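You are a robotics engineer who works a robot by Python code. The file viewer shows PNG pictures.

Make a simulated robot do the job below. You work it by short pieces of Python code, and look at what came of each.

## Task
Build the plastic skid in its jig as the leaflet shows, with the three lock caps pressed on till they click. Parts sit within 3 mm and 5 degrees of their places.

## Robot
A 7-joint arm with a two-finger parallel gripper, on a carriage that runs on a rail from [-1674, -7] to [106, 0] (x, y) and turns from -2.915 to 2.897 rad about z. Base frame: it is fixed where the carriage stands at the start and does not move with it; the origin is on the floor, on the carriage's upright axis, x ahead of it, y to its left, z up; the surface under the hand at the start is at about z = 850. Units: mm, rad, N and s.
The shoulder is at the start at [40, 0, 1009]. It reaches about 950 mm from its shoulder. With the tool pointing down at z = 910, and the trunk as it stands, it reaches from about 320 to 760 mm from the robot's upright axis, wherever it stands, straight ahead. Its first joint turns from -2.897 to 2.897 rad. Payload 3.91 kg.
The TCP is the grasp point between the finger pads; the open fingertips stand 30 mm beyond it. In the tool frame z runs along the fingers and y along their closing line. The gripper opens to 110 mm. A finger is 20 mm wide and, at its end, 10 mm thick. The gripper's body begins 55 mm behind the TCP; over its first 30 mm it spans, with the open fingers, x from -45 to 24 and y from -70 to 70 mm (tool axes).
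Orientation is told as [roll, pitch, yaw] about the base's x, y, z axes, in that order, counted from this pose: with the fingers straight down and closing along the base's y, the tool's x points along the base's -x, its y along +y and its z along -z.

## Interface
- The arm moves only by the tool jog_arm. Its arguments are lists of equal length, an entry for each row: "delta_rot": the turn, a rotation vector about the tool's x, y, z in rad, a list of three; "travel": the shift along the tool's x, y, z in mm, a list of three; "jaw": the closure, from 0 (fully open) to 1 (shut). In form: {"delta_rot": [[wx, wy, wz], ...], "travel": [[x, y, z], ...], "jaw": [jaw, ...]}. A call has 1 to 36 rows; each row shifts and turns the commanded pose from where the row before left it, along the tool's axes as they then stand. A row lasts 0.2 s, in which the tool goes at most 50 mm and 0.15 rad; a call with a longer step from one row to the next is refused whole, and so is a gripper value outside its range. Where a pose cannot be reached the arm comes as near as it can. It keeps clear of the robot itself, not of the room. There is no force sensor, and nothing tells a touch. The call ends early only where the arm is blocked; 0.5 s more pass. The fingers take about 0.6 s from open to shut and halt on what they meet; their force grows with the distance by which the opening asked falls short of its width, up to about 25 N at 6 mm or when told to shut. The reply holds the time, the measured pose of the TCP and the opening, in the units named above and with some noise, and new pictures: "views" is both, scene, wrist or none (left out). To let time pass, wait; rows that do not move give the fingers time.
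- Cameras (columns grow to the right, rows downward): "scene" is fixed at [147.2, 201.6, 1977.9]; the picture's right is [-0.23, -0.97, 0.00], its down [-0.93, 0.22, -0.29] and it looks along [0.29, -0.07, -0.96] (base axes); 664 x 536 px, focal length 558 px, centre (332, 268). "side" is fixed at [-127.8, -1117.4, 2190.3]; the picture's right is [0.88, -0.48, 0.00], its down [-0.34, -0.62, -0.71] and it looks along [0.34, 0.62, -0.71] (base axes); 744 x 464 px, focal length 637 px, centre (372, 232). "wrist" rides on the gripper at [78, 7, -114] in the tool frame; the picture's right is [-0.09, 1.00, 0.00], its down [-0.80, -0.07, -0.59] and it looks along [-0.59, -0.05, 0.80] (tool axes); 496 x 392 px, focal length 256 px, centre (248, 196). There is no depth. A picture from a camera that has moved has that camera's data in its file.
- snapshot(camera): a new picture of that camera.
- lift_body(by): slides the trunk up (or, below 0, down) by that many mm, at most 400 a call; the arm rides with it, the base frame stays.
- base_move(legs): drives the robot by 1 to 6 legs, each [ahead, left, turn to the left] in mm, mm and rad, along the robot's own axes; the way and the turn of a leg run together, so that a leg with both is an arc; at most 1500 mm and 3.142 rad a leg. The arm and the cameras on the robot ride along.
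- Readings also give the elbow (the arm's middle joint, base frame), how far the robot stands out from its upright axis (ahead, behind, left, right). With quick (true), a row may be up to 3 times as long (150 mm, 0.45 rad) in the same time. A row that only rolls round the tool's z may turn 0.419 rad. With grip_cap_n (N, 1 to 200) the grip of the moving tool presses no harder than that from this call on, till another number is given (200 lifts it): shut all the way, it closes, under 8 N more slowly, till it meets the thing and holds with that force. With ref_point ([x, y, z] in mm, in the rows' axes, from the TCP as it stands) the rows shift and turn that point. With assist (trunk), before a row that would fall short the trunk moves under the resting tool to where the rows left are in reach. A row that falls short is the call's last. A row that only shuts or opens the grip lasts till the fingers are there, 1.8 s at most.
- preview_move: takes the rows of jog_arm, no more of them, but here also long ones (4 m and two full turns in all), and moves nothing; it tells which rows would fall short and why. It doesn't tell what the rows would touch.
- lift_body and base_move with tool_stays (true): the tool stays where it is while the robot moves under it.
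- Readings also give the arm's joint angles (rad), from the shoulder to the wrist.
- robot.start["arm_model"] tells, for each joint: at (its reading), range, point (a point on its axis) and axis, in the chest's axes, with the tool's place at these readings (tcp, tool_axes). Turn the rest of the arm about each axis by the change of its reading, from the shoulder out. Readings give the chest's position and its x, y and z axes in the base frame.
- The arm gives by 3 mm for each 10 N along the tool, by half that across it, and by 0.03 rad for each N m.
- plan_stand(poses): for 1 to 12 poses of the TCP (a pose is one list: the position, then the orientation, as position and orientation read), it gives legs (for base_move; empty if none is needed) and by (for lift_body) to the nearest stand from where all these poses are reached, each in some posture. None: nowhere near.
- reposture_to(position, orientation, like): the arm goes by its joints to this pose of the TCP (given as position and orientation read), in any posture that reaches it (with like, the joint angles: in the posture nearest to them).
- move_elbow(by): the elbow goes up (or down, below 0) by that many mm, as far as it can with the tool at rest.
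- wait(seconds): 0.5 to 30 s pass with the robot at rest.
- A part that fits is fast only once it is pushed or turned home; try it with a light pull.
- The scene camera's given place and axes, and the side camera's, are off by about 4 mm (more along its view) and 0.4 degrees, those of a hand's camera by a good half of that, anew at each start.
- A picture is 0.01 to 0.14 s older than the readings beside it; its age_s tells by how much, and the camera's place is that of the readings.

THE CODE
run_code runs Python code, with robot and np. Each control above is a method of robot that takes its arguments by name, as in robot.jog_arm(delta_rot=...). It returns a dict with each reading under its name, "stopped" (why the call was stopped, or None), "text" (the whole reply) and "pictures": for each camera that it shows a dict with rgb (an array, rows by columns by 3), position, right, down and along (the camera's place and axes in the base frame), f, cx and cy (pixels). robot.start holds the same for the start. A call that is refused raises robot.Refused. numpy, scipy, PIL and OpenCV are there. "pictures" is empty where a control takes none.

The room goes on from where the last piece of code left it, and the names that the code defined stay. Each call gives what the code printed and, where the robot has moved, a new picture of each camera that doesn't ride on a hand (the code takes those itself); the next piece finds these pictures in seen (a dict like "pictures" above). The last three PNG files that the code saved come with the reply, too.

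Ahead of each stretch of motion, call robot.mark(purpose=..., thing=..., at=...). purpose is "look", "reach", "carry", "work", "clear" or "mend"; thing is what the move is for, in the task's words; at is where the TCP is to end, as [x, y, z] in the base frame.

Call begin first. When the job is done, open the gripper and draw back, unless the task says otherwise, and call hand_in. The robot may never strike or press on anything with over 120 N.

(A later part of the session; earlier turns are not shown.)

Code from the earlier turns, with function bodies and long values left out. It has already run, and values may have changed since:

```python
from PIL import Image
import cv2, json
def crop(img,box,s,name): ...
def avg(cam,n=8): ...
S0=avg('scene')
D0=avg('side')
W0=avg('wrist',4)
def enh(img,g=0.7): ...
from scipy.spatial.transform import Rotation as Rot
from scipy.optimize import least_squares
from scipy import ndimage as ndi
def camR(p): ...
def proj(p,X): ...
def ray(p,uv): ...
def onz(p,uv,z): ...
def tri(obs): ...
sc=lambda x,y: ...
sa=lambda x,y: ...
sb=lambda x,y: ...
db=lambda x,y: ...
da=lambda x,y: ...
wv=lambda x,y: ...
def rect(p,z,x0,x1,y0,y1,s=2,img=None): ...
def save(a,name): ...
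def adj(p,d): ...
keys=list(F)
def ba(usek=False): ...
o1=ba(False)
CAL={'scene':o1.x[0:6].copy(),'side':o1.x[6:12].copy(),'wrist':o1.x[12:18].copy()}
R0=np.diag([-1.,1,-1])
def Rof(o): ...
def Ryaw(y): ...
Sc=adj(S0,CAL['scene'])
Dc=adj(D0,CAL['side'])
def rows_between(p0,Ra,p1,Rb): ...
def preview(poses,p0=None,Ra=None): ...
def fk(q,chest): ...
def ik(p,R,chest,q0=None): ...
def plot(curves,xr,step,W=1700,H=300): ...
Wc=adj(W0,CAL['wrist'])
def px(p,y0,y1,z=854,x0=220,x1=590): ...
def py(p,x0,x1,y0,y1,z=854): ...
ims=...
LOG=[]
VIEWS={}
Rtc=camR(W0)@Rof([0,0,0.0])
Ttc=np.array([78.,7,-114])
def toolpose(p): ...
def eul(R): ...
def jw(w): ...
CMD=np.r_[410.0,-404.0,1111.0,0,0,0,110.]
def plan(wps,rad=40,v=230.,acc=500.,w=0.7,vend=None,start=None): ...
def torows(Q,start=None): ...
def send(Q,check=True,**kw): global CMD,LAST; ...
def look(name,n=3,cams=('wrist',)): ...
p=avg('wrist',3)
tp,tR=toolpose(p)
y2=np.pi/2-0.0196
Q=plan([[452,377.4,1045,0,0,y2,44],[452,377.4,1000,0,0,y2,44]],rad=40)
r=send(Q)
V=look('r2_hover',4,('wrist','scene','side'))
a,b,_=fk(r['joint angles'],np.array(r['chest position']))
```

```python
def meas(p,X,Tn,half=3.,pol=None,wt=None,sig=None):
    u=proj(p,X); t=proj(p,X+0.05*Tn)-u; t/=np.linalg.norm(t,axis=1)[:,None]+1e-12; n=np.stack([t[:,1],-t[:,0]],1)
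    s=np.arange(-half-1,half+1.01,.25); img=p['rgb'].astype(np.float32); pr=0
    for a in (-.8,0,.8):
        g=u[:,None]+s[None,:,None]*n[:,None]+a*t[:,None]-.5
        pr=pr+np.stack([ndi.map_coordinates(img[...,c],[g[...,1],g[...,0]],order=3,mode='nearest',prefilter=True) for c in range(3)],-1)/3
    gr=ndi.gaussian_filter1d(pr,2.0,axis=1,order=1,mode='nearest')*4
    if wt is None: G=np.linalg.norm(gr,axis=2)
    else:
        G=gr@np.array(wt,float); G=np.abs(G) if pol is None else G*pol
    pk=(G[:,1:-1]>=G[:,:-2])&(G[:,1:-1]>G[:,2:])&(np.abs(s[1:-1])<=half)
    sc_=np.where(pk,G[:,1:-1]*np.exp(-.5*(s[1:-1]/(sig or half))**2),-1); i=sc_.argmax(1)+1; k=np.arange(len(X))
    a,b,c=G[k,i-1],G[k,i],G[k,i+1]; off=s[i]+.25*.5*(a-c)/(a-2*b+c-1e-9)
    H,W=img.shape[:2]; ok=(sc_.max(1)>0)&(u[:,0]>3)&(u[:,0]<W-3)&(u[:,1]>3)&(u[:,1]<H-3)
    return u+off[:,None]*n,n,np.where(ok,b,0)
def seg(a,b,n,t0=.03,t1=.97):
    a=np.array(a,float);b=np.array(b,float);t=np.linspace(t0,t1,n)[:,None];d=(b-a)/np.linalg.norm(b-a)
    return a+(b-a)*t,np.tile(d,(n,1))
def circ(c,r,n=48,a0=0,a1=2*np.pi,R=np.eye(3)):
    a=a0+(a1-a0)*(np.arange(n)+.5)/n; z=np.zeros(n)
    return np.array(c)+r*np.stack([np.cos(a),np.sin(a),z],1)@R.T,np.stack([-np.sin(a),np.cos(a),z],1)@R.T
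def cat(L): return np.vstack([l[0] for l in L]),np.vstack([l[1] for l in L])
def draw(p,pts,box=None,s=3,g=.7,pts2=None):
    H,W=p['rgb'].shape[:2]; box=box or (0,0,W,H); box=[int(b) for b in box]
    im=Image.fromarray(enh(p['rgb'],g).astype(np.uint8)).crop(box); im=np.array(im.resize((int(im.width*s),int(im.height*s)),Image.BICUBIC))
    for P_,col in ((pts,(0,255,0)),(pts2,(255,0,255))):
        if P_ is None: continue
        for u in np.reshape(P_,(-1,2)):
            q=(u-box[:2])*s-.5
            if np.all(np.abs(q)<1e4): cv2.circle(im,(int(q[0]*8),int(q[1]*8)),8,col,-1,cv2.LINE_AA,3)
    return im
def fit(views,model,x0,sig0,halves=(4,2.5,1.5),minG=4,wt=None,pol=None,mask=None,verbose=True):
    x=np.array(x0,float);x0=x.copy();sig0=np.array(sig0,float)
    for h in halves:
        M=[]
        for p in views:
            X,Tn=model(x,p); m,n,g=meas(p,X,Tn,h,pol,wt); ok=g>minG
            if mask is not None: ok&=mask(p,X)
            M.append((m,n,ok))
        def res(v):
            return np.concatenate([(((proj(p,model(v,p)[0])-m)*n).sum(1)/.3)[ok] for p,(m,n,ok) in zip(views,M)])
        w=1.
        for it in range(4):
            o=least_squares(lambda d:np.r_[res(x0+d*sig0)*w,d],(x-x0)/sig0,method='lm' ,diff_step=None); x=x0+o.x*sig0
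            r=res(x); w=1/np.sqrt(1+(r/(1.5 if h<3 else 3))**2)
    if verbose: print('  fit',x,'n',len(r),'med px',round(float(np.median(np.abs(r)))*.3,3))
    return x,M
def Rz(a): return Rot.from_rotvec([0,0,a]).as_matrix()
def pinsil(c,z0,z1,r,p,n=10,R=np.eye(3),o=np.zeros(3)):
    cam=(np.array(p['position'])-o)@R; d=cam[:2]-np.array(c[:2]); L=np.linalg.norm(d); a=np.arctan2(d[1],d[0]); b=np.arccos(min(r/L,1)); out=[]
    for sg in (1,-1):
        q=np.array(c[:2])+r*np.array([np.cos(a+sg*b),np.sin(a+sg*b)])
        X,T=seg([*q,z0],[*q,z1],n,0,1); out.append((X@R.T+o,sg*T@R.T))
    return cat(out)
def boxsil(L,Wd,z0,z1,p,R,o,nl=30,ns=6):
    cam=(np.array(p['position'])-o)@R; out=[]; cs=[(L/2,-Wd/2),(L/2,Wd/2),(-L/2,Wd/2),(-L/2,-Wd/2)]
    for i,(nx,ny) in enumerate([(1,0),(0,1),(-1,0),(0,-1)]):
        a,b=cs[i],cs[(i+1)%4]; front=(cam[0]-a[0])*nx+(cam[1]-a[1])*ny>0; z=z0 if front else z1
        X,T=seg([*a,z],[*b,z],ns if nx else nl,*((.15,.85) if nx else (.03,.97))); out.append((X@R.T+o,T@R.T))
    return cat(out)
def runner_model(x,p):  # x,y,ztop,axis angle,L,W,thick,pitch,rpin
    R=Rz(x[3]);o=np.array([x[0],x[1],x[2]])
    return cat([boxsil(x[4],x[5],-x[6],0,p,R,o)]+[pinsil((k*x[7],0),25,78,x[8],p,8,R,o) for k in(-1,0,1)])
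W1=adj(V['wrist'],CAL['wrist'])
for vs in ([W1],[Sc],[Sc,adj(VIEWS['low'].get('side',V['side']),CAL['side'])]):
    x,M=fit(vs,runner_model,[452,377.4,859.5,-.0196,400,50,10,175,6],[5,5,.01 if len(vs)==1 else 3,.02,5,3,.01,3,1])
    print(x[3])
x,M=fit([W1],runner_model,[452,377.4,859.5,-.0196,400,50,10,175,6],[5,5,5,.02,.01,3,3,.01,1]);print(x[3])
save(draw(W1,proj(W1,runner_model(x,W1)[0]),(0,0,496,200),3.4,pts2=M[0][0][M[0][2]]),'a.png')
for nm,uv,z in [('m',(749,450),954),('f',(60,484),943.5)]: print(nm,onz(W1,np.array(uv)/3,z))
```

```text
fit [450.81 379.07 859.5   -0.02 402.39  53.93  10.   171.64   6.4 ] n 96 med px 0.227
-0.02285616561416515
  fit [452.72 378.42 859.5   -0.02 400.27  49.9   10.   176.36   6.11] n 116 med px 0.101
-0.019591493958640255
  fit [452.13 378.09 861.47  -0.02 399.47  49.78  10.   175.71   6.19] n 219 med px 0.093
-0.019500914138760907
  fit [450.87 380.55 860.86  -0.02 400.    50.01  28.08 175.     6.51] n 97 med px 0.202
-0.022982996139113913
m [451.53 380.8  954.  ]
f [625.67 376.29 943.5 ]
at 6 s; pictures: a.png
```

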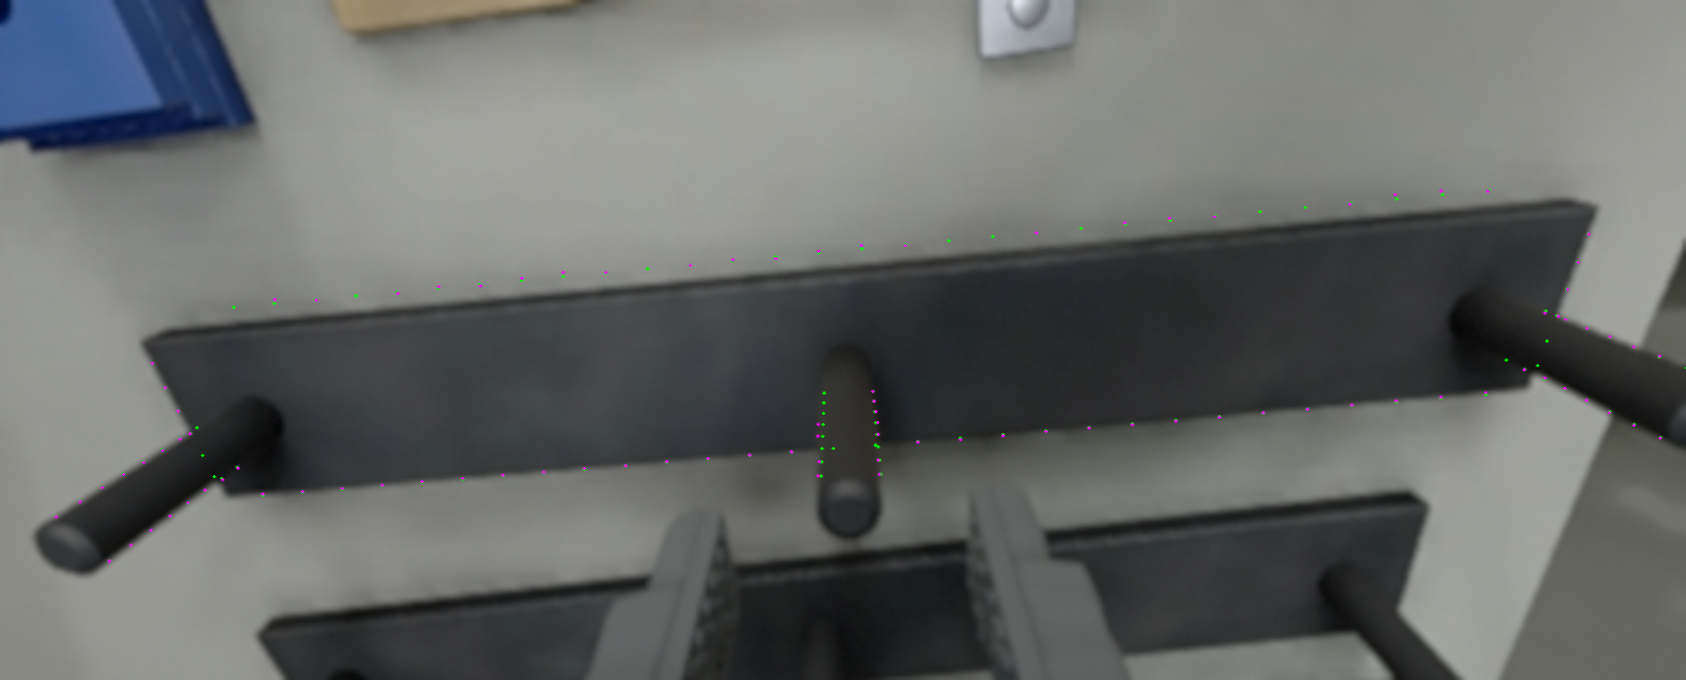

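```python
PAR={}; OBS=[]
def addp(name,v,s): PAR[name]=dict(v=np.atleast_1d(np.array(v,float)).copy(),m=np.atleast_1d(np.array(v,float)).copy(),s=np.atleast_1d(np.array(s,float)))
def val(n): return PAR[n]['v']
for c,k in (('scene',1),('side',1),('wrist',.6)):
    addp('cal_'+c,np.zeros(6),k*np.array([3,3,6,.006,.006,.006])); PAR['cal_'+c]['v']=CAL[c].copy()
addp('zt',849.5,3); addp('rdim',[400,50,10,175,6],[.5,.3,1.5,.5,.3]); addp('bdim',[25,60,7.2],[.3,1,.5]); addp('cdim',[14,12],[1,1.5])
WV={}
def addview(name,r,pic):
    WV[name]=dict(pic=pic,pos=np.array(r['position']),R=Rof(r['orientation']),cmd=CMD.copy(),r={k:v for k,v in r.items() if k!='pictures'})
    addp('tool_'+name,np.zeros(6),[.7,.7,.7,.001,.001,.001])
def tool(name,d=None):
    d=val('tool_'+name) if d is None else d; w=WV[name]
    return w['pos']+d[:3],Rot.from_rotvec(d[3:]).as_matrix()@w['R']
def wcam(pos,R,pic,cal=None):
    q=dict(pic); q['position']=pos+R@Ttc; q['right'],q['down'],q['along']=Rtc@R.T
    return adj(q,val('cal_wrist') if cal is None else cal)
def camof(view):   # ('scene',pic) | ('side',pic) | ('wrist',name)
    if view[0]=='wrist': return wcam(*tool(view[1]),WV[view[1]]['pic'])
    return adj(view[1],val('cal_'+view[0]))
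def camdeps(view): return ['cal_'+view[0]]+(['tool_'+view[1]] if view[0]=='wrist' else [])
def gripmask(p,uv,width):   # True where not hidden by the gripper (wrist pictures)
    ok=uv[:,1]<232-(uv[:,0]-80)*.05-3
    q=wcam(np.zeros(3),np.eye(3),p)
    for sg in(1,-1):
        P=np.array([[x,sg*(width/2+y),z] for x in(-11.5,11.5) for y,z in((-1,32),(11,32),(-1,-55),(26,-55),(19,8))])
        h=cv2.convexHull(proj(q,P).astype(np.float32))
        ok&=np.array([cv2.pointPolygonTest(h,(float(a),float(b)),True)<-2.5 for a,b in uv])
    return ok
def observe(view,model,deps,tag,search=0,half=2.,minG=5,wt=None,pol=None,keep=None,neff=12):
    p=camof(view); X,Tn=model(p); ok0=np.ones(len(X),bool)
    if view[0]=='wrist': ok0&=gripmask(p,proj(p,X),WV[view[1]]['r']['gripper_width'])
    if keep is not None: ok0&=keep(p,X)
    q=dict(p)
    if search:
        u=proj(p,X); t=proj(p,X+.05*Tn)-u; t/=np.linalg.norm(t,axis=1)[:,None]; n=np.stack([t[:,1],-t[:,0]],1)
        im=p['rgb'] if wt is None else (p['rgb']@np.array(wt,float))[...,None]
        gx=ndi.gaussian_filter(im,(.8,.8,0),order=(0,1,0)); gy=ndi.gaussian_filter(im,(.8,.8,0),order=(1,0,0)); best=(-1,0,0)
        H,W=im.shape[:2]; ins=ok0&(u[:,0]>2)&(u[:,0]<W-2)&(u[:,1]>2)&(u[:,1]<H-2)
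        for dx in np.arange(-search,search+.1,1.):
            for dy in np.arange(-search,search+.1,1.):
                i=np.clip((u[ins,1]+dy).astype(int),0,H-1); j=np.clip((u[ins,0]+dx).astype(int),0,W-1)
                s=np.sqrt(np.linalg.norm(gx[i,j]*n[ins,:1]+gy[i,j]*n[ins,1:],axis=1)).sum()
                if s>best[0]: best=(s,dx,dy)
        q['cx']=p['cx']+best[1]; q['cy']=p['cy']+best[2]
    m,n,g=meas(q,X,Tn,half,pol,wt); ok=ok0&(g>minG)
    key=(view[0],view[1] if view[0]=='wrist' else id(view[1]),tag)
    bn='bias_%s_%s_%s'%key
    if bn not in PAR: addp(bn,0,.25)
    o=dict(key=key,view=view,model=model,deps=camdeps(view)+list(deps)+[bn],bn=bn,m=m,n=n,ok=ok,sig=.25*np.sqrt(max(1,ok.sum()/neff)),args=dict(deps=deps,tag=tag,minG=minG,wt=wt,pol=pol,keep=keep,neff=neff))
    OBS[:]=[a for a in OBS if a['key']!=key]
    if ok.sum()>=4: OBS.append(o)
    return o
def ores(o):
    p=camof(o['view'])
    if 'uv' in o: return (proj(p,o['model'](p))-o['uv']).ravel()
    return (((proj(p,o['model'](p)[0])-o['m'])*o['n']).sum(1)+val(o['bn'])[0])[o['ok']]
def solve(obs=None,free=None,it=4,show=False):
    obs=OBS if obs is None else obs
    names=sorted({d for o in obs for d in o['deps'] if free is None or free(d)}); idx={};N=0
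    for n in names: idx[n]=N; N+=len(val(n))
    for k in range(it):
        A=np.eye(N); b=np.concatenate([(PAR[n]['m']-val(n))/PAR[n]['s'] for n in names])
        for o in obs:
            r=ores(o); w=1/np.sqrt(1+(r/(1.5 if k==0 else .5))**2)/o['sig']; J=[];I=[]
            for n in o['deps']:
                if n not in idx: continue
                v=val(n)
                for j in range(len(v)):
                    e=PAR[n]['s'][j]*1e-3; v[j]+=e; J.append((ores(o)-r)/1e-3*w); v[j]-=e; I.append(idx[n]+j)
            if not J: continue
            J=np.array(J); A[np.ix_(I,I)]+=J@J.T; b[I]-=J@(r*w)
        d=np.linalg.solve(A,b)
        for n in names: PAR[n]['v']+=d[idx[n]:idx[n]+len(val(n))]*PAR[n]['s']
    C=np.sqrt(np.diag(np.linalg.inv(A)))
    for n in names: PAR[n]['sd']=C[idx[n]:idx[n]+len(val(n))]*PAR[n]['s']
    if show:
        for o in obs:
            r=ores(o); print(o['key'][0],o['key'][1] if o['key'][0]=='wrist' else '',o['key'][2],len(r),'med %.2f'%np.median(np.abs(r)),end=' | ')
        print()
def reobserve(obs=None,half=1.5):
    return [observe(o['view'],o['model'],half=half,**o['args']) for o in list(OBS if obs is None else obs) if 'uv' not in o]
def show(*names):
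    for n in names:
        k=np.where(PAR[n]['s']<.2,1000,1); print(n,val(n)*k,'+-',PAR[n].get('sd',0)*k)
def overlay(view,box=None,s=3):
    k=view[1] if view[0]=='wrist' else id(view[1]); p=camof(view); os_=[o for o in OBS if o['key'][1]==k and 'uv' not in o]
    return draw(p,np.vstack([proj(p,o['model'](p)[0]) for o in os_]),box,s,pts2=np.vstack([o['m'][o['ok']] for o in os_]))
# models
def m_runner(name,dz=lambda:0.):
    def f(p):
        x,y,a=val(name);L,Wd,th,pi,rp=val('rdim');R=Rz(a);o=np.array([x,y,val('zt')[0]+th+dz()])
        return cat([boxsil(L,Wd,-th,0,p,R,o)]+[pinsil((k*pi,0),40,78,rp,p,6,R,o) for k in(-1,0,1)])
    return f
def cylsil(c,r,z0,z1,p,n=24,R=np.eye(3)):  # outline of an upright cylinder: far half of the top rim, near half of the foot
    c=np.array(c,float); cam=(np.array(p['position'])-c)@R; a=np.arctan2(cam[1],cam[0]); b=np.arccos(min(r/np.linalg.norm(cam[:2]),1))
    return cat([circ(c+R@[0,0,z1],r,n,a+b,a+2*np.pi-b,R),circ(c+R@[0,0,z0],r,n//2,a-b*.9,a+b*.9,R)])
def m_block(name):
    def f(p):
        r,h,rh=val('bdim'); return cylsil([*val(name),val('zt')[0]],r,0,h,p)
    return f
def m_hole(name):
    def f(p):
        r,h,rh=val('bdim'); return circ([*val(name),val('zt')[0]+h],rh,20)
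    return f
def m_cap(name):
    def f(p):
        r,h=val('cdim'); return cylsil([*val(name),val('zt')[0]],r,0,h,p,16)
    return f
FX=dict(zip(keys,o1.x[21:].reshape(-1,3)))
FX['B8']=onz(Dc,np.array(db(364,731)),909.5)
for k in ['B%d'%i for i in range(9)]+['C0','C1','C2']: addp(k,FX[k][:2],[10,10])
addp('R2',[452.3,378,-.0196],[10,10,.05]); addp('R1',[470,469.3,.0198],[10,10,.05]); addp('R0',[453.7,547.5,.004],[10,10,.05])
addview('start',robot.start,W0); addview('low',dict(position=[409.7,-404.6,1050.8],orientation=[0,0,0],gripper_width=109.8),VIEWS['low']['wrist']); addview('r2h',r,V['wrist'])
vS0=('scene',S0); vD0=('side',D0); vS1=('scene',V['scene']); vD1=('side',V['side'])
RB=(.7,0,-.7)
for k in ['B%d'%i for i in range(9)]:
    for v in (vS1,vD1,('wrist','start'),('wrist','low')):
        u=proj(camof(v),[*val(k),909])
        if v[0]=='wrist' and not(0<u[0]<496 and 0<u[1]<215): continue
        observe(v,m_block(k),[k,'zt','bdim'],k,search=3,wt=RB,minG=10); observe(v,m_hole(k),[k,'zt','bdim'],k+'h',search=3,minG=10,neff=5)
for k in ['C0','C1','C2']:
    for v in (vS1,vD1,('wrist','start'),('wrist','low')):
        u=proj(camof(v),[*val(k),861])
        if v[0]=='wrist' and not(0<u[0]<496 and 0<u[1]<215): continue
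        observe(v,m_cap(k),[k,'zt','cdim'],k,search=3,wt=RB,minG=8,neff=6)
for k in ('R0','R1','R2'):
    observe(vS0,m_runner(k),[k,'zt','rdim'],k,search=2,minG=10,neff=25)
    if k!='R0': observe(('wrist','r2h'),m_runner(k),[k,'zt','rdim'],k,search=7,minG=10,neff=25)
    observe(vD0,m_runner(k),[k,'zt','rdim'],k,search=2,minG=10,neff=25,keep=lambda p,X:proj(p,X)[:,1]<157+np.clip(proj(p,X)[:,0]-280,0,10))
solve(); reobserve(); solve(show=True)
show('cal_scene','cal_side','cal_wrist','zt','rdim','bdim','cdim','R0','R1','R2','tool_start','tool_low','tool_r2h')
save(overlay(('wrist','r2h'),(0,0,496,260),3),'a.png'); save(overlay(('wrist','low'),(150,0,496,230),4),'b.png'); save(overlay(vS1,(440,70,650,350),4),'c.png')
```

```text
scene  B0 36 med 0.06 | scene  B0h 20 med 0.06 | side  B0 36 med 0.06 | side  B0h 20 med 0.06 | scene  B1 36 med 0.07 | scene  B1h 20 med 0.03 | side  B1 36 med 0.12 | side  B1h 20 med 0.07 | wrist start B1 28 med 0.20 | wrist start B1h 20 med 0.08 | wrist low B1 25 med 0.14 | wrist low B1h 20 med 0.08 | scene  B2 36 med 0.07 | scene  B2h 20 med 0.12 | side  B2 36 med 0.05 | side  B2h 20 med 0.05 | wrist start B2 28 med 0.11 | wrist start B2h 20 med 0.05 | wrist low B2 26 med 0.09 | wrist low B2h 20 med 0.06 | scene  B3 36 med 0.07 | scene  B3h 20 med 0.08 | side  B3 36 med 0.04 | side  B3h 20 med 0.05 | wrist start B3 36 med 0.08 | wrist start B3h 20 med 0.03 | wrist low B3 34 med 0.11 | wrist low B3h 20 med 0.03 | scene  B4 36 med 0.08 | scene  B4h 20 med 0.07 | side  B4 36 med 0.04 | side  B4h 20 med 0.02 | wrist start B4 36 med 0.10 | wrist start B4h 20 med 0.04 | wrist low B4 36 med 0.11 | wrist low B4h 20 med 0.07 | scene  B5 36 med 0.09 | scene  B5h 20 med 0.07 | side  B5 36 med 0.07 | side  B5h 20 med 0.04 | wrist start B5 20 med 0.06 | wrist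 start B5h 20 med 0.10 | wrist low B5 20 med 0.06 | wrist low B5h 18 med 0.11 | scene  B6 36 med 0.10 | scene  B6h 20 med 0.07 | side  B6 36 med 0.06 | side  B6h 20 med 0.07 | scene  B7 36 med 0.09 | scene  B7h 20 med 0.13 | side  B7 36 med 0.11 | side  B7h 20 med 0.06 | scene  B8 36 med 0.11 | scene  B8h 20 med 0.11 | side  B8 36 med 0.10 | side  B8h 20 med 0.06 | scene  C0 24 med 0.16 | side  C0 24 med 0.11 | scene  C1 24 med 0.20 | side  C1 24 med 0.04 | wrist start C1 24 med 0.12 | wrist low C1 24 med 0.19 | scene  C2 24 med 0.11 | side  C2 24 med 0.06 | wrist start C2 24 med 0.11 | wrist low C2 24 med 0.12 | scene  R0 89 med 0.08 | side  R0 85 med 0.10 | scene  R1 90 med 0.06 | wrist r2h R1 66 med 0.10 | side  R1 62 med 0.10 | scene  R2 95 med 0.09 | wrist r2h R2 92 med 0.13 | side  R2 36 med 0.07 | 
cal_scene [-5.06  4.13  4.11  8.52  4.73  0.77] +- [1.49 1.51 1.85 1.07 1.19 1.65]
cal_side [ 2.71  2.29  1.93  0.05 -0.81 -0.71] +- [2.01 1.73 2.4  0.78 1.23 1.42]
cal_wrist [-1.71  0.62 -2.79  1.7   1.82 -1.82] +- [0.9  1.14 1.58 1.25 1.38 1.54]
zt [851.08] +- [1.8]
rdim [399.98  49.76   9.77 175.45   6.49] +- [0.42 0.21 0.47 0.23 0.1 ]
bdim [24.59 57.61  6.96] +- [0.08 0.21 0.08]
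cdim [12.74 11.06] +- [0.16 0.43]
R0 [454.42 547.93   4.14] +- [1.26 1.11 2.02]
R1 [470.35 469.48  18.74] +- [1.15 1.06 1.87]
R2 [452.62 377.86 -20.36] +- [1.03 0.99 1.85]
tool_start [-0.68 -0.13 -0.45  0.23  0.48  0.15] +- [0.5  0.5  0.46 0.85 0.87 0.71]
tool_low [ 0.59 -0.05  0.17  0.46 -0.05  0.01] +- [0.49 0.49 0.45 0.83 0.85 0.7 ]
tool_r2h [ 0.08  0.08  0.42  0.53 -0.68 -0.32] +- [0.67 0.66 0.51 0.92 0.85 0.81]
at 6 s; pictures: a.png, b.png, c.png
```

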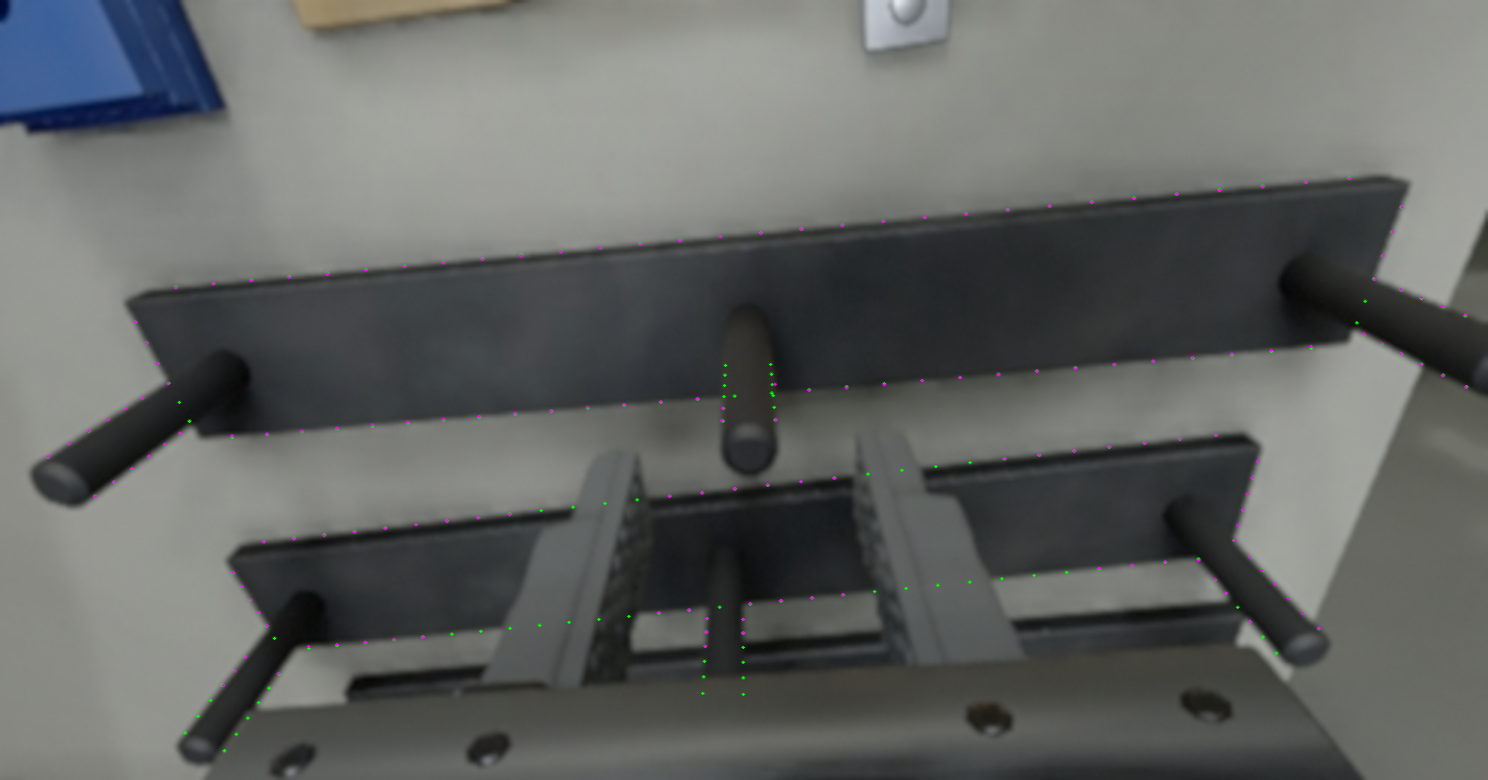

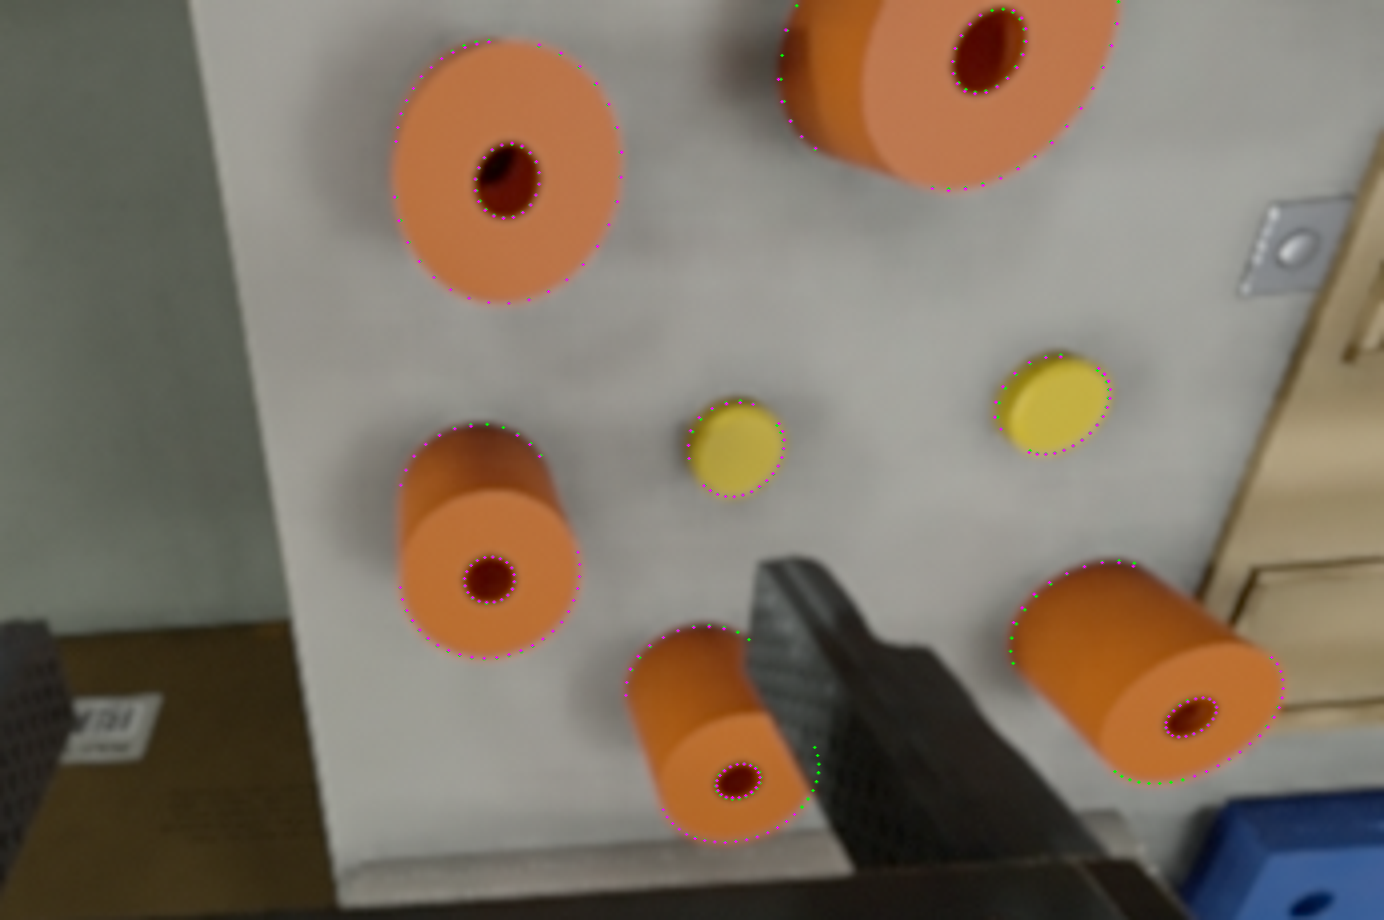

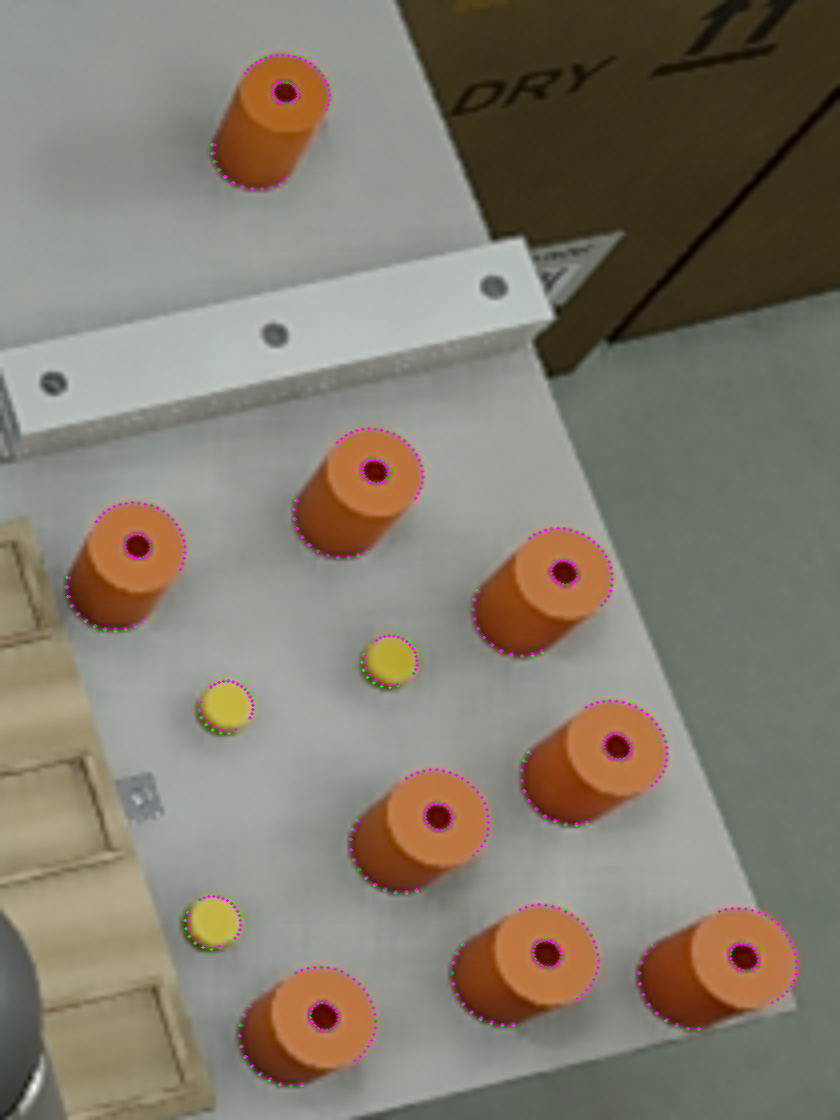

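```python
ims=[]
for nm in ('start','r2h'):
    pic=WV[nm]['pic']; w=WV[nm]['r']['gripper_width']; q=wcam(np.zeros(3),np.eye(3),pic); row=[]
    for sg in(-1,1):
        y=sg*w/2
        X=cat([seg([10,y,-30],[10,y,30],13,0,1),seg([-10,y,-30],[-10,y,30],13,0,1),seg([-10,y,30],[10,y,30],5,0,1),seg([10,y,30],[10,y+sg*10,30],5,0,1)])[0]
        u=proj(q,X); c=proj(q,[0,y+sg*5,10]); box=(c[0]-35,c[1]-40,c[0]+35,c[1]+40); box=[int(b) for b in box]
        row.append(draw(pic,u,(box[0],box[1],box[0]+70,box[1]+80),9,.5))
    ims.append(np.hstack(row))
save(np.vstack(ims),'a.png')
```

```text
at 6 s; pictures: a.png
```

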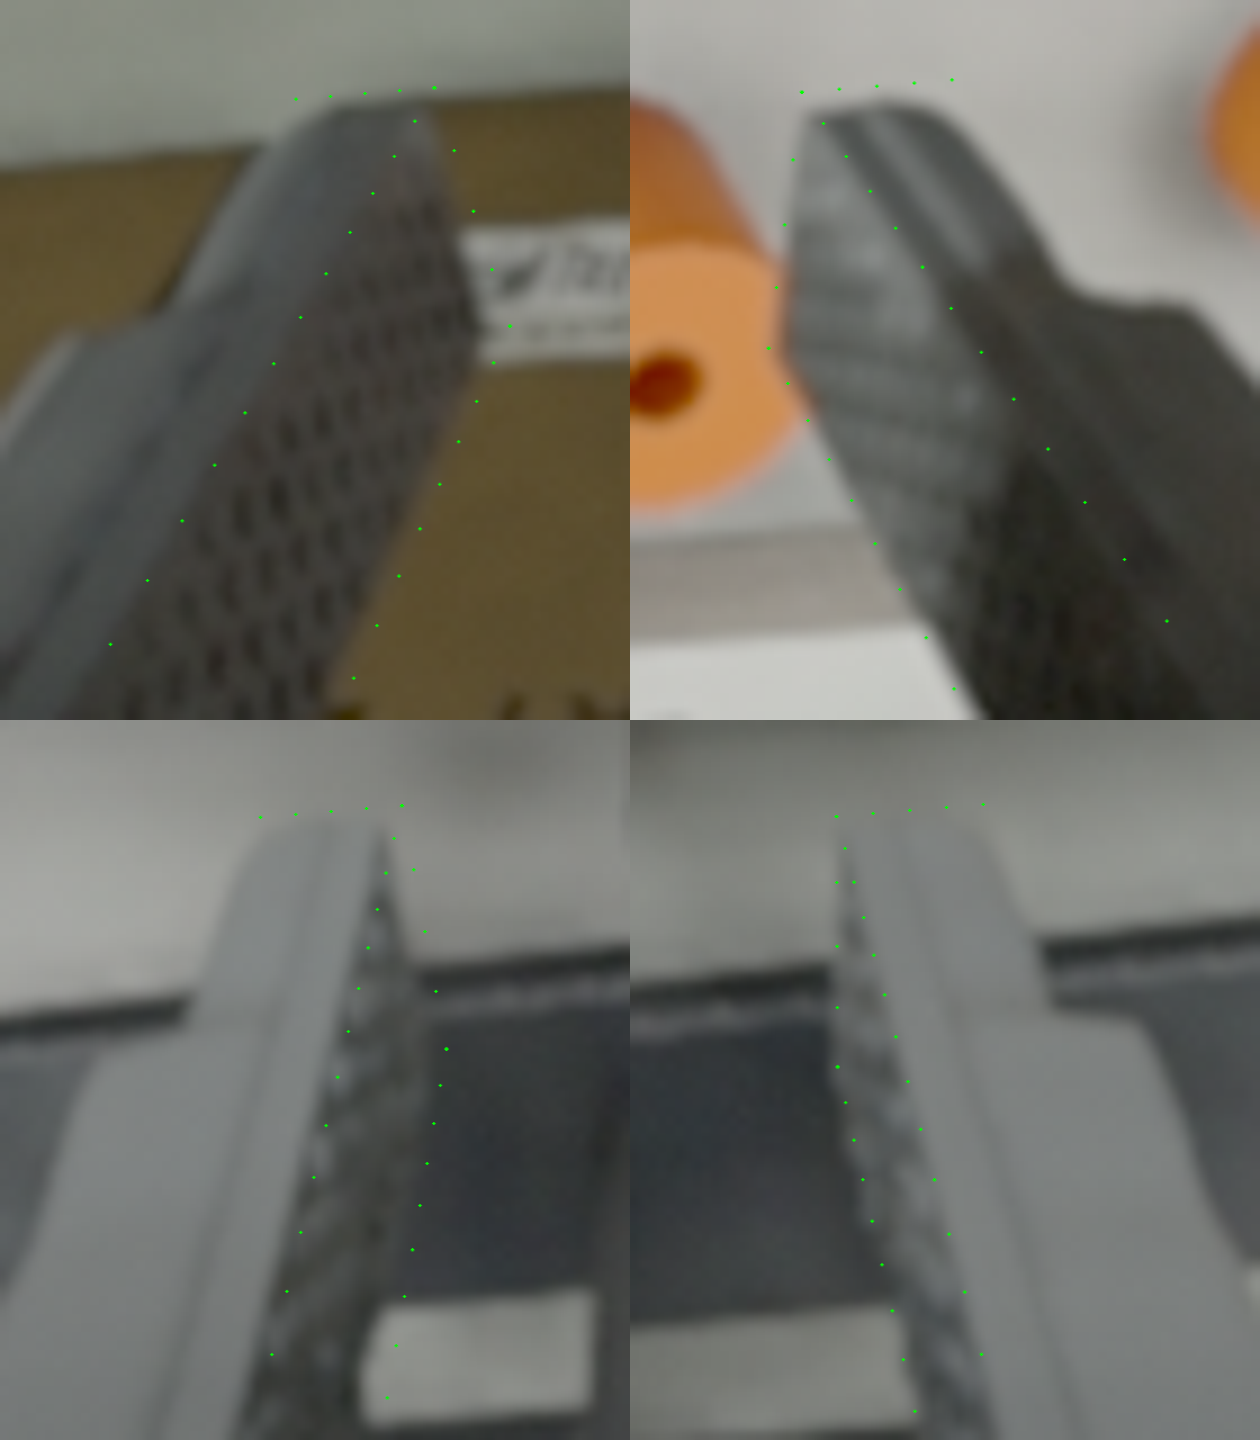

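```python
addp('fdim',[10,30,0],[.2,.3,.6])
def m_fing(nm):
    w=WV[nm]['r']['gripper_width']
    def f(p):
        hw,tip,dy=val('fdim'); L=[]
        for sg in(-1,1):
            y=sg*(w/2+dy)
            for X,T in [seg([-hw,y,-12],[-hw,y,tip-3],12,0,1),seg([-hw+3,y,tip],[hw-3,y,tip],6,0,1),seg([hw,y+sg*1.5,tip],[hw,y+sg*5,tip],3,0,1)]: L.append((X,T*sg))
        X,T=cat(L); pos,R=tool(nm); return X@R.T+pos,T@R.T
    return f
_gm=gripmask
def observe_f(nm):
    global gripmask
    gripmask=lambda p,uv,w:np.ones(len(uv),bool)
    try: o=observe(('wrist',nm),m_fing(nm),['fdim'],'fing',search=0,half=3.5,minG=5,neff=12)
    finally: gripmask=_gm
    return o
def reobserve(obs=None,half=1.5):
    return [observe(o['view'],o['model'],half=half,**o['args']) for o in list(OBS if obs is None else obs) if 'uv' not in o and o['key'][2]!='fing']
# the blocks' feet lie in shadow: use the top rims only
def m_block(name):
    def f(p):
        r,h,rh=val('bdim'); X,T=cylsil([*val(name),val('zt')[0]],r,0,h,p); return X[:24],T[:24]
    return f
for o in list(OBS):
    if o['key'][2] in ['B%d'%i for i in range(9)]: observe(o['view'],m_block(o['key'][2]),half=1.5,**o['args'])
PAR['bdim']['s'][1]=1.5
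for nm in ('start','low','r2h'): observe_f(nm)
solve(); reobserve(); solve()
show('cal_scene','cal_side','cal_wrist','zt','rdim','bdim','cdim','fdim','R0','R1','R2','tool_start','tool_low','tool_r2h')
for o in OBS:
    if o['key'][2]=='fing': print(np.round(ores(o),1))
print(tool('r2h')[0],eul(tool('r2h')[1])*1000)
```

```text
cal_scene [-4.97  4.18  5.09  8.77  4.84  0.92] +- [1.55 1.45 1.09 1.21 1.18 0.87]
cal_side [ 2.87  2.59  1.97  0.09 -0.62 -0.86] +- [1.56 1.57 1.8  0.82 0.86 0.94]
cal_wrist [-0.95 -0.3  -2.55  3.32  2.84 -1.6 ] +- [0.19 0.31 0.74 1.43 1.09 0.75]
zt [851.03] +- [0.95]
rdim [399.82  49.81   9.51 175.43   6.47] +- [0.39 0.21 0.47 0.21 0.1 ]
bdim [24.65 56.84  6.95] +- [0.08 0.41 0.08]
cdim [12.81 10.31] +- [0.17 0.59]
fdim [ 9.65 29.98  0.62] +- [0.1  0.3  0.21]
R0 [454.1  547.72   4.28] +- [0.74 0.82 1.38]
R1 [470.07 469.34  18.93] +- [0.66 0.75 1.1 ]
R2 [452.33 377.75 -20.39] +- [0.61 0.68 1.07]
tool_start [-0.82 -0.13 -0.46 -0.33  0.17  0.15] +- [0.47 0.47 0.47 0.88 0.91 0.69]
tool_low [ 0.56 -0.16  0.09 -0.01 -0.28  0.13] +- [0.46 0.47 0.45 0.86 0.89 0.68]
tool_r2h [ 0.26  0.2   0.54  0.38 -0.28 -0.19] +- [0.6  0.6  0.53 0.94 0.81 0.8 ]
[ 0.3 -0.  -0.2  0.1 -0.2  0.1 -0.1 -0.1 -0.2 -0.1  0.2  0.1  0.3 -0.1  0.  -0.  -0.8 -1.  -0.8 -0.7  0.3  0.3  0.4  0.1 -0.1  0.   0.  -0.   0.1
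  0.1  0.2  0.1  0.1 -0.   0.1 -0.3 -0.2 -0.1  0.5  0.3 -0. ]
[-0.  -0.4 -0.4  0.4 -0.1  0.  -0.  -0.1  0.1 -0.3  0.  -2.3  0.1  1.1 -0.2  0.3  0.4  0.   0.2  0.2  0.4  0.   0.1  0.1  0.   0.1 -0.3  0.   0.
 -0.1 -0.2  0.   0.  -0.1 -0.2 -0.   0.4  0.3 -0.1]
[ 0.   0.9  0.5 -0.1  1.5 -0.1 -0.5 -0.1 -0.1  0.3  0.4  0.2  0.   1.2 -0.4 -0.8  0.5  0.2  0.6  1.9  1.5  2.6 -0.6 -0.2 -0.7 -0.3 -0.6 -0.6 -0.6
 -0.7  0.2  0.1 -0.1]
[452.36 377.7  998.94] [   3.73    0.62 1554.81]
at 6 s; pictures: none, as the robot has not moved
```

```python
def withgrip(Q,w):
    q=Q[-1].copy(); q[6]=w; return np.vstack([Q,q])
def snap(name,r,cams=('wrist','scene','side'),n=3):
    V=look(name,n,cams); addview(name,r,V['wrist']); return V
robot.mark(purpose='reach',thing='first runner (black), by its middle pin',at=[452,377.4,937])
Q=plan([[452,377.4,937,0,0,y2,30]],v=150)
r=send(withgrip(Q,0))
V=snap('r2g',r,('wrist',))
assert 8<r['gripper_width']<14
robot.mark(purpose='carry',thing='first runner to the near pocket of the jig',at=[277,72,941])
Q=plan([[452,377.4,1003,0,0,y2,0],[277.3,72,1003,0,0,.008,0],[277.3,72,968,0,0,.008,0]],rad=[35,30],w=.6)
r=send(Q); V=snap('r2p',r)
save(np.vstack([draw(WV[n]['pic'],None,(0,0,496,240),3) for n in('r2g','r2p')]),'a.png')
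```

```text
rows 5 stopped None t 8.0 width 13.7 q [-0.21  0.63  0.8   1.51 -0.48  1.2  -0.46]
 cmd [452.  377.4 937. ] [   0.     0.  1551.2] | read [452.  377.  935.8] [   0.    4. 1555.] | cam [451.88 379.5  936.12] [  -0.04    2.35 1553.07]
rows 17 stopped None t 12.2 width 13.7 q [ 0.12 -0.34  0.33  2.42  0.12  1.05  0.12]
 cmd [277.3  72.  968. ] [0. 0. 8.] | read [276.4  71.  967.4] [-1.  1. 13.] | cam [276.36  72.04 969.12] [ 0.07  0.98 10.7 ]
at 12 s; pictures: scene, side, a.png
```

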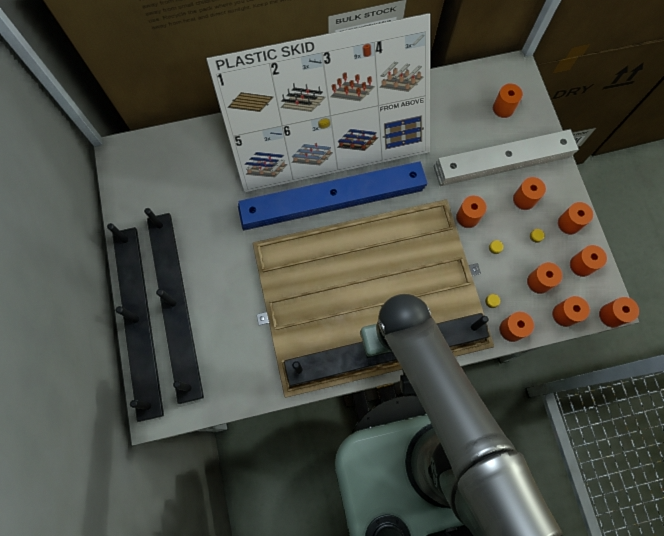

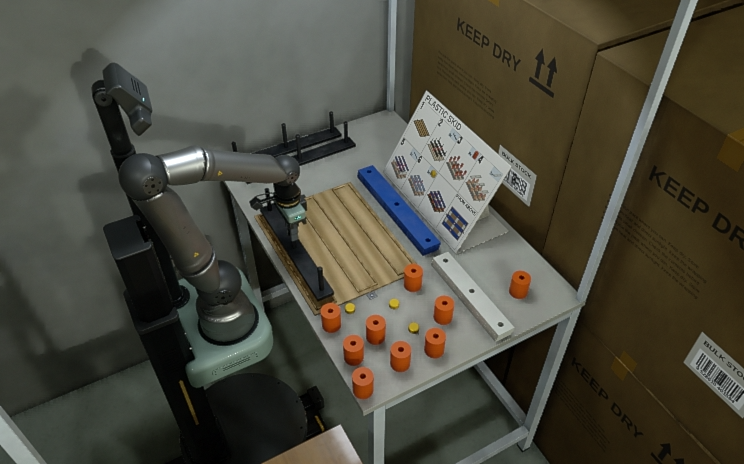

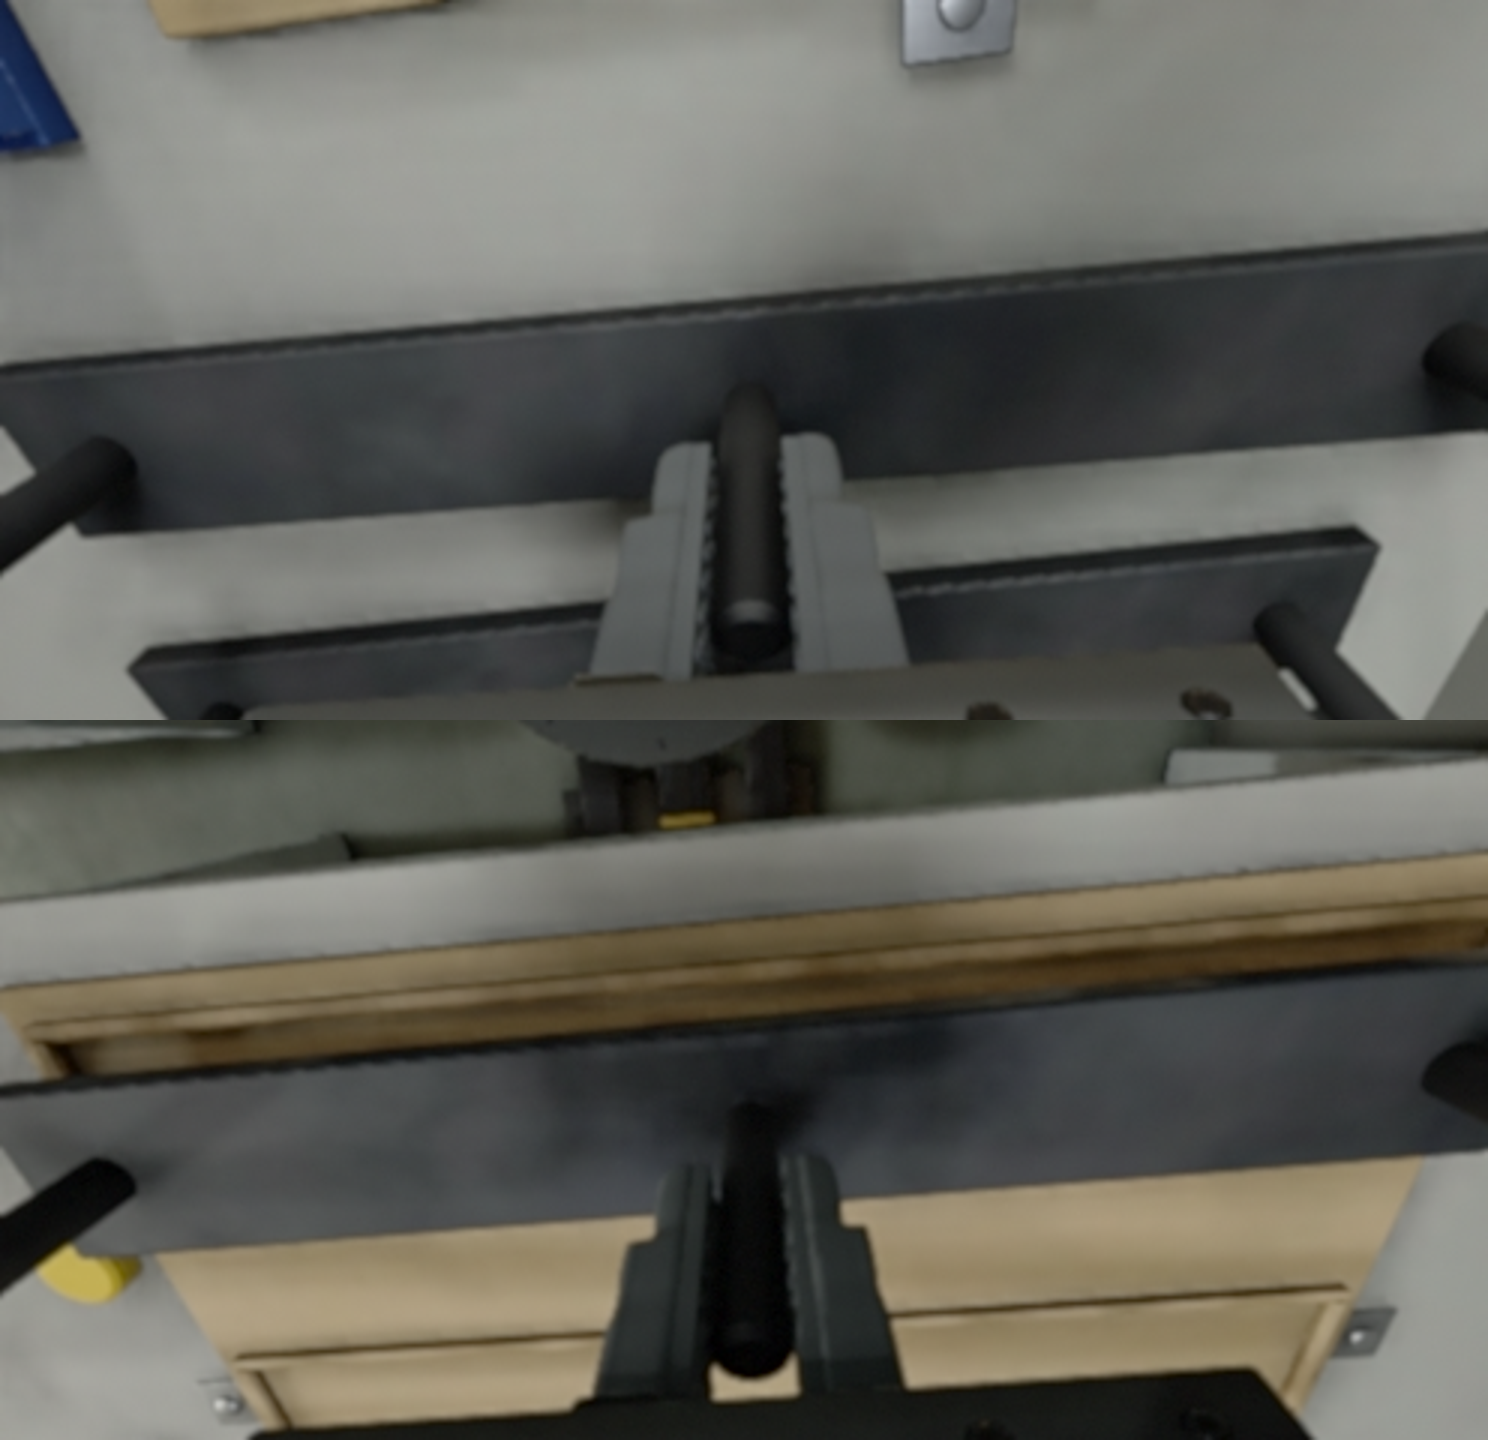

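```python
for k in ('R2','R1'): observe(('wrist','r2g'),m_runner('R1'),['R1','zt','rdim'],'R1',search=2,minG=10,neff=25)
pw=camof(('wrist','r2p')); Sc=camof(vS0); Dc=camof(vD1)
ims=[plot([px(pw,*a,z=857,x0=205,x1=275) for a in [(200,250),(50,100),(-110,-60)]],(205,275),2),
plot([px(pw,*a,z=857,x0=350,x1=400) for a in [(200,250),(130,160),(-20,10),(-110,-60)]],(350,400),2),
plot([py(pw,382,396,250,310,857)],(250,310),2),
plot([py(pw,382,396,-170,-110,857),py(pw,252,257,-170,-110,857)],(-170,-110),2)]
save(np.vstack(ims),'a.png')
P=WV['r2p']['pic']
save(np.vstack([np.hstack([draw(P,None,(0,70,70,130),12,.6),draw(P,None,(426,30,496,90),12,.6)]),np.hstack([draw(P,None,(55,190,125,245),12,.6),draw(P,None,(410,175,480,230),12,.6)])]),'b.png')
```

```text
at 12 s; pictures: a.png, b.png
```

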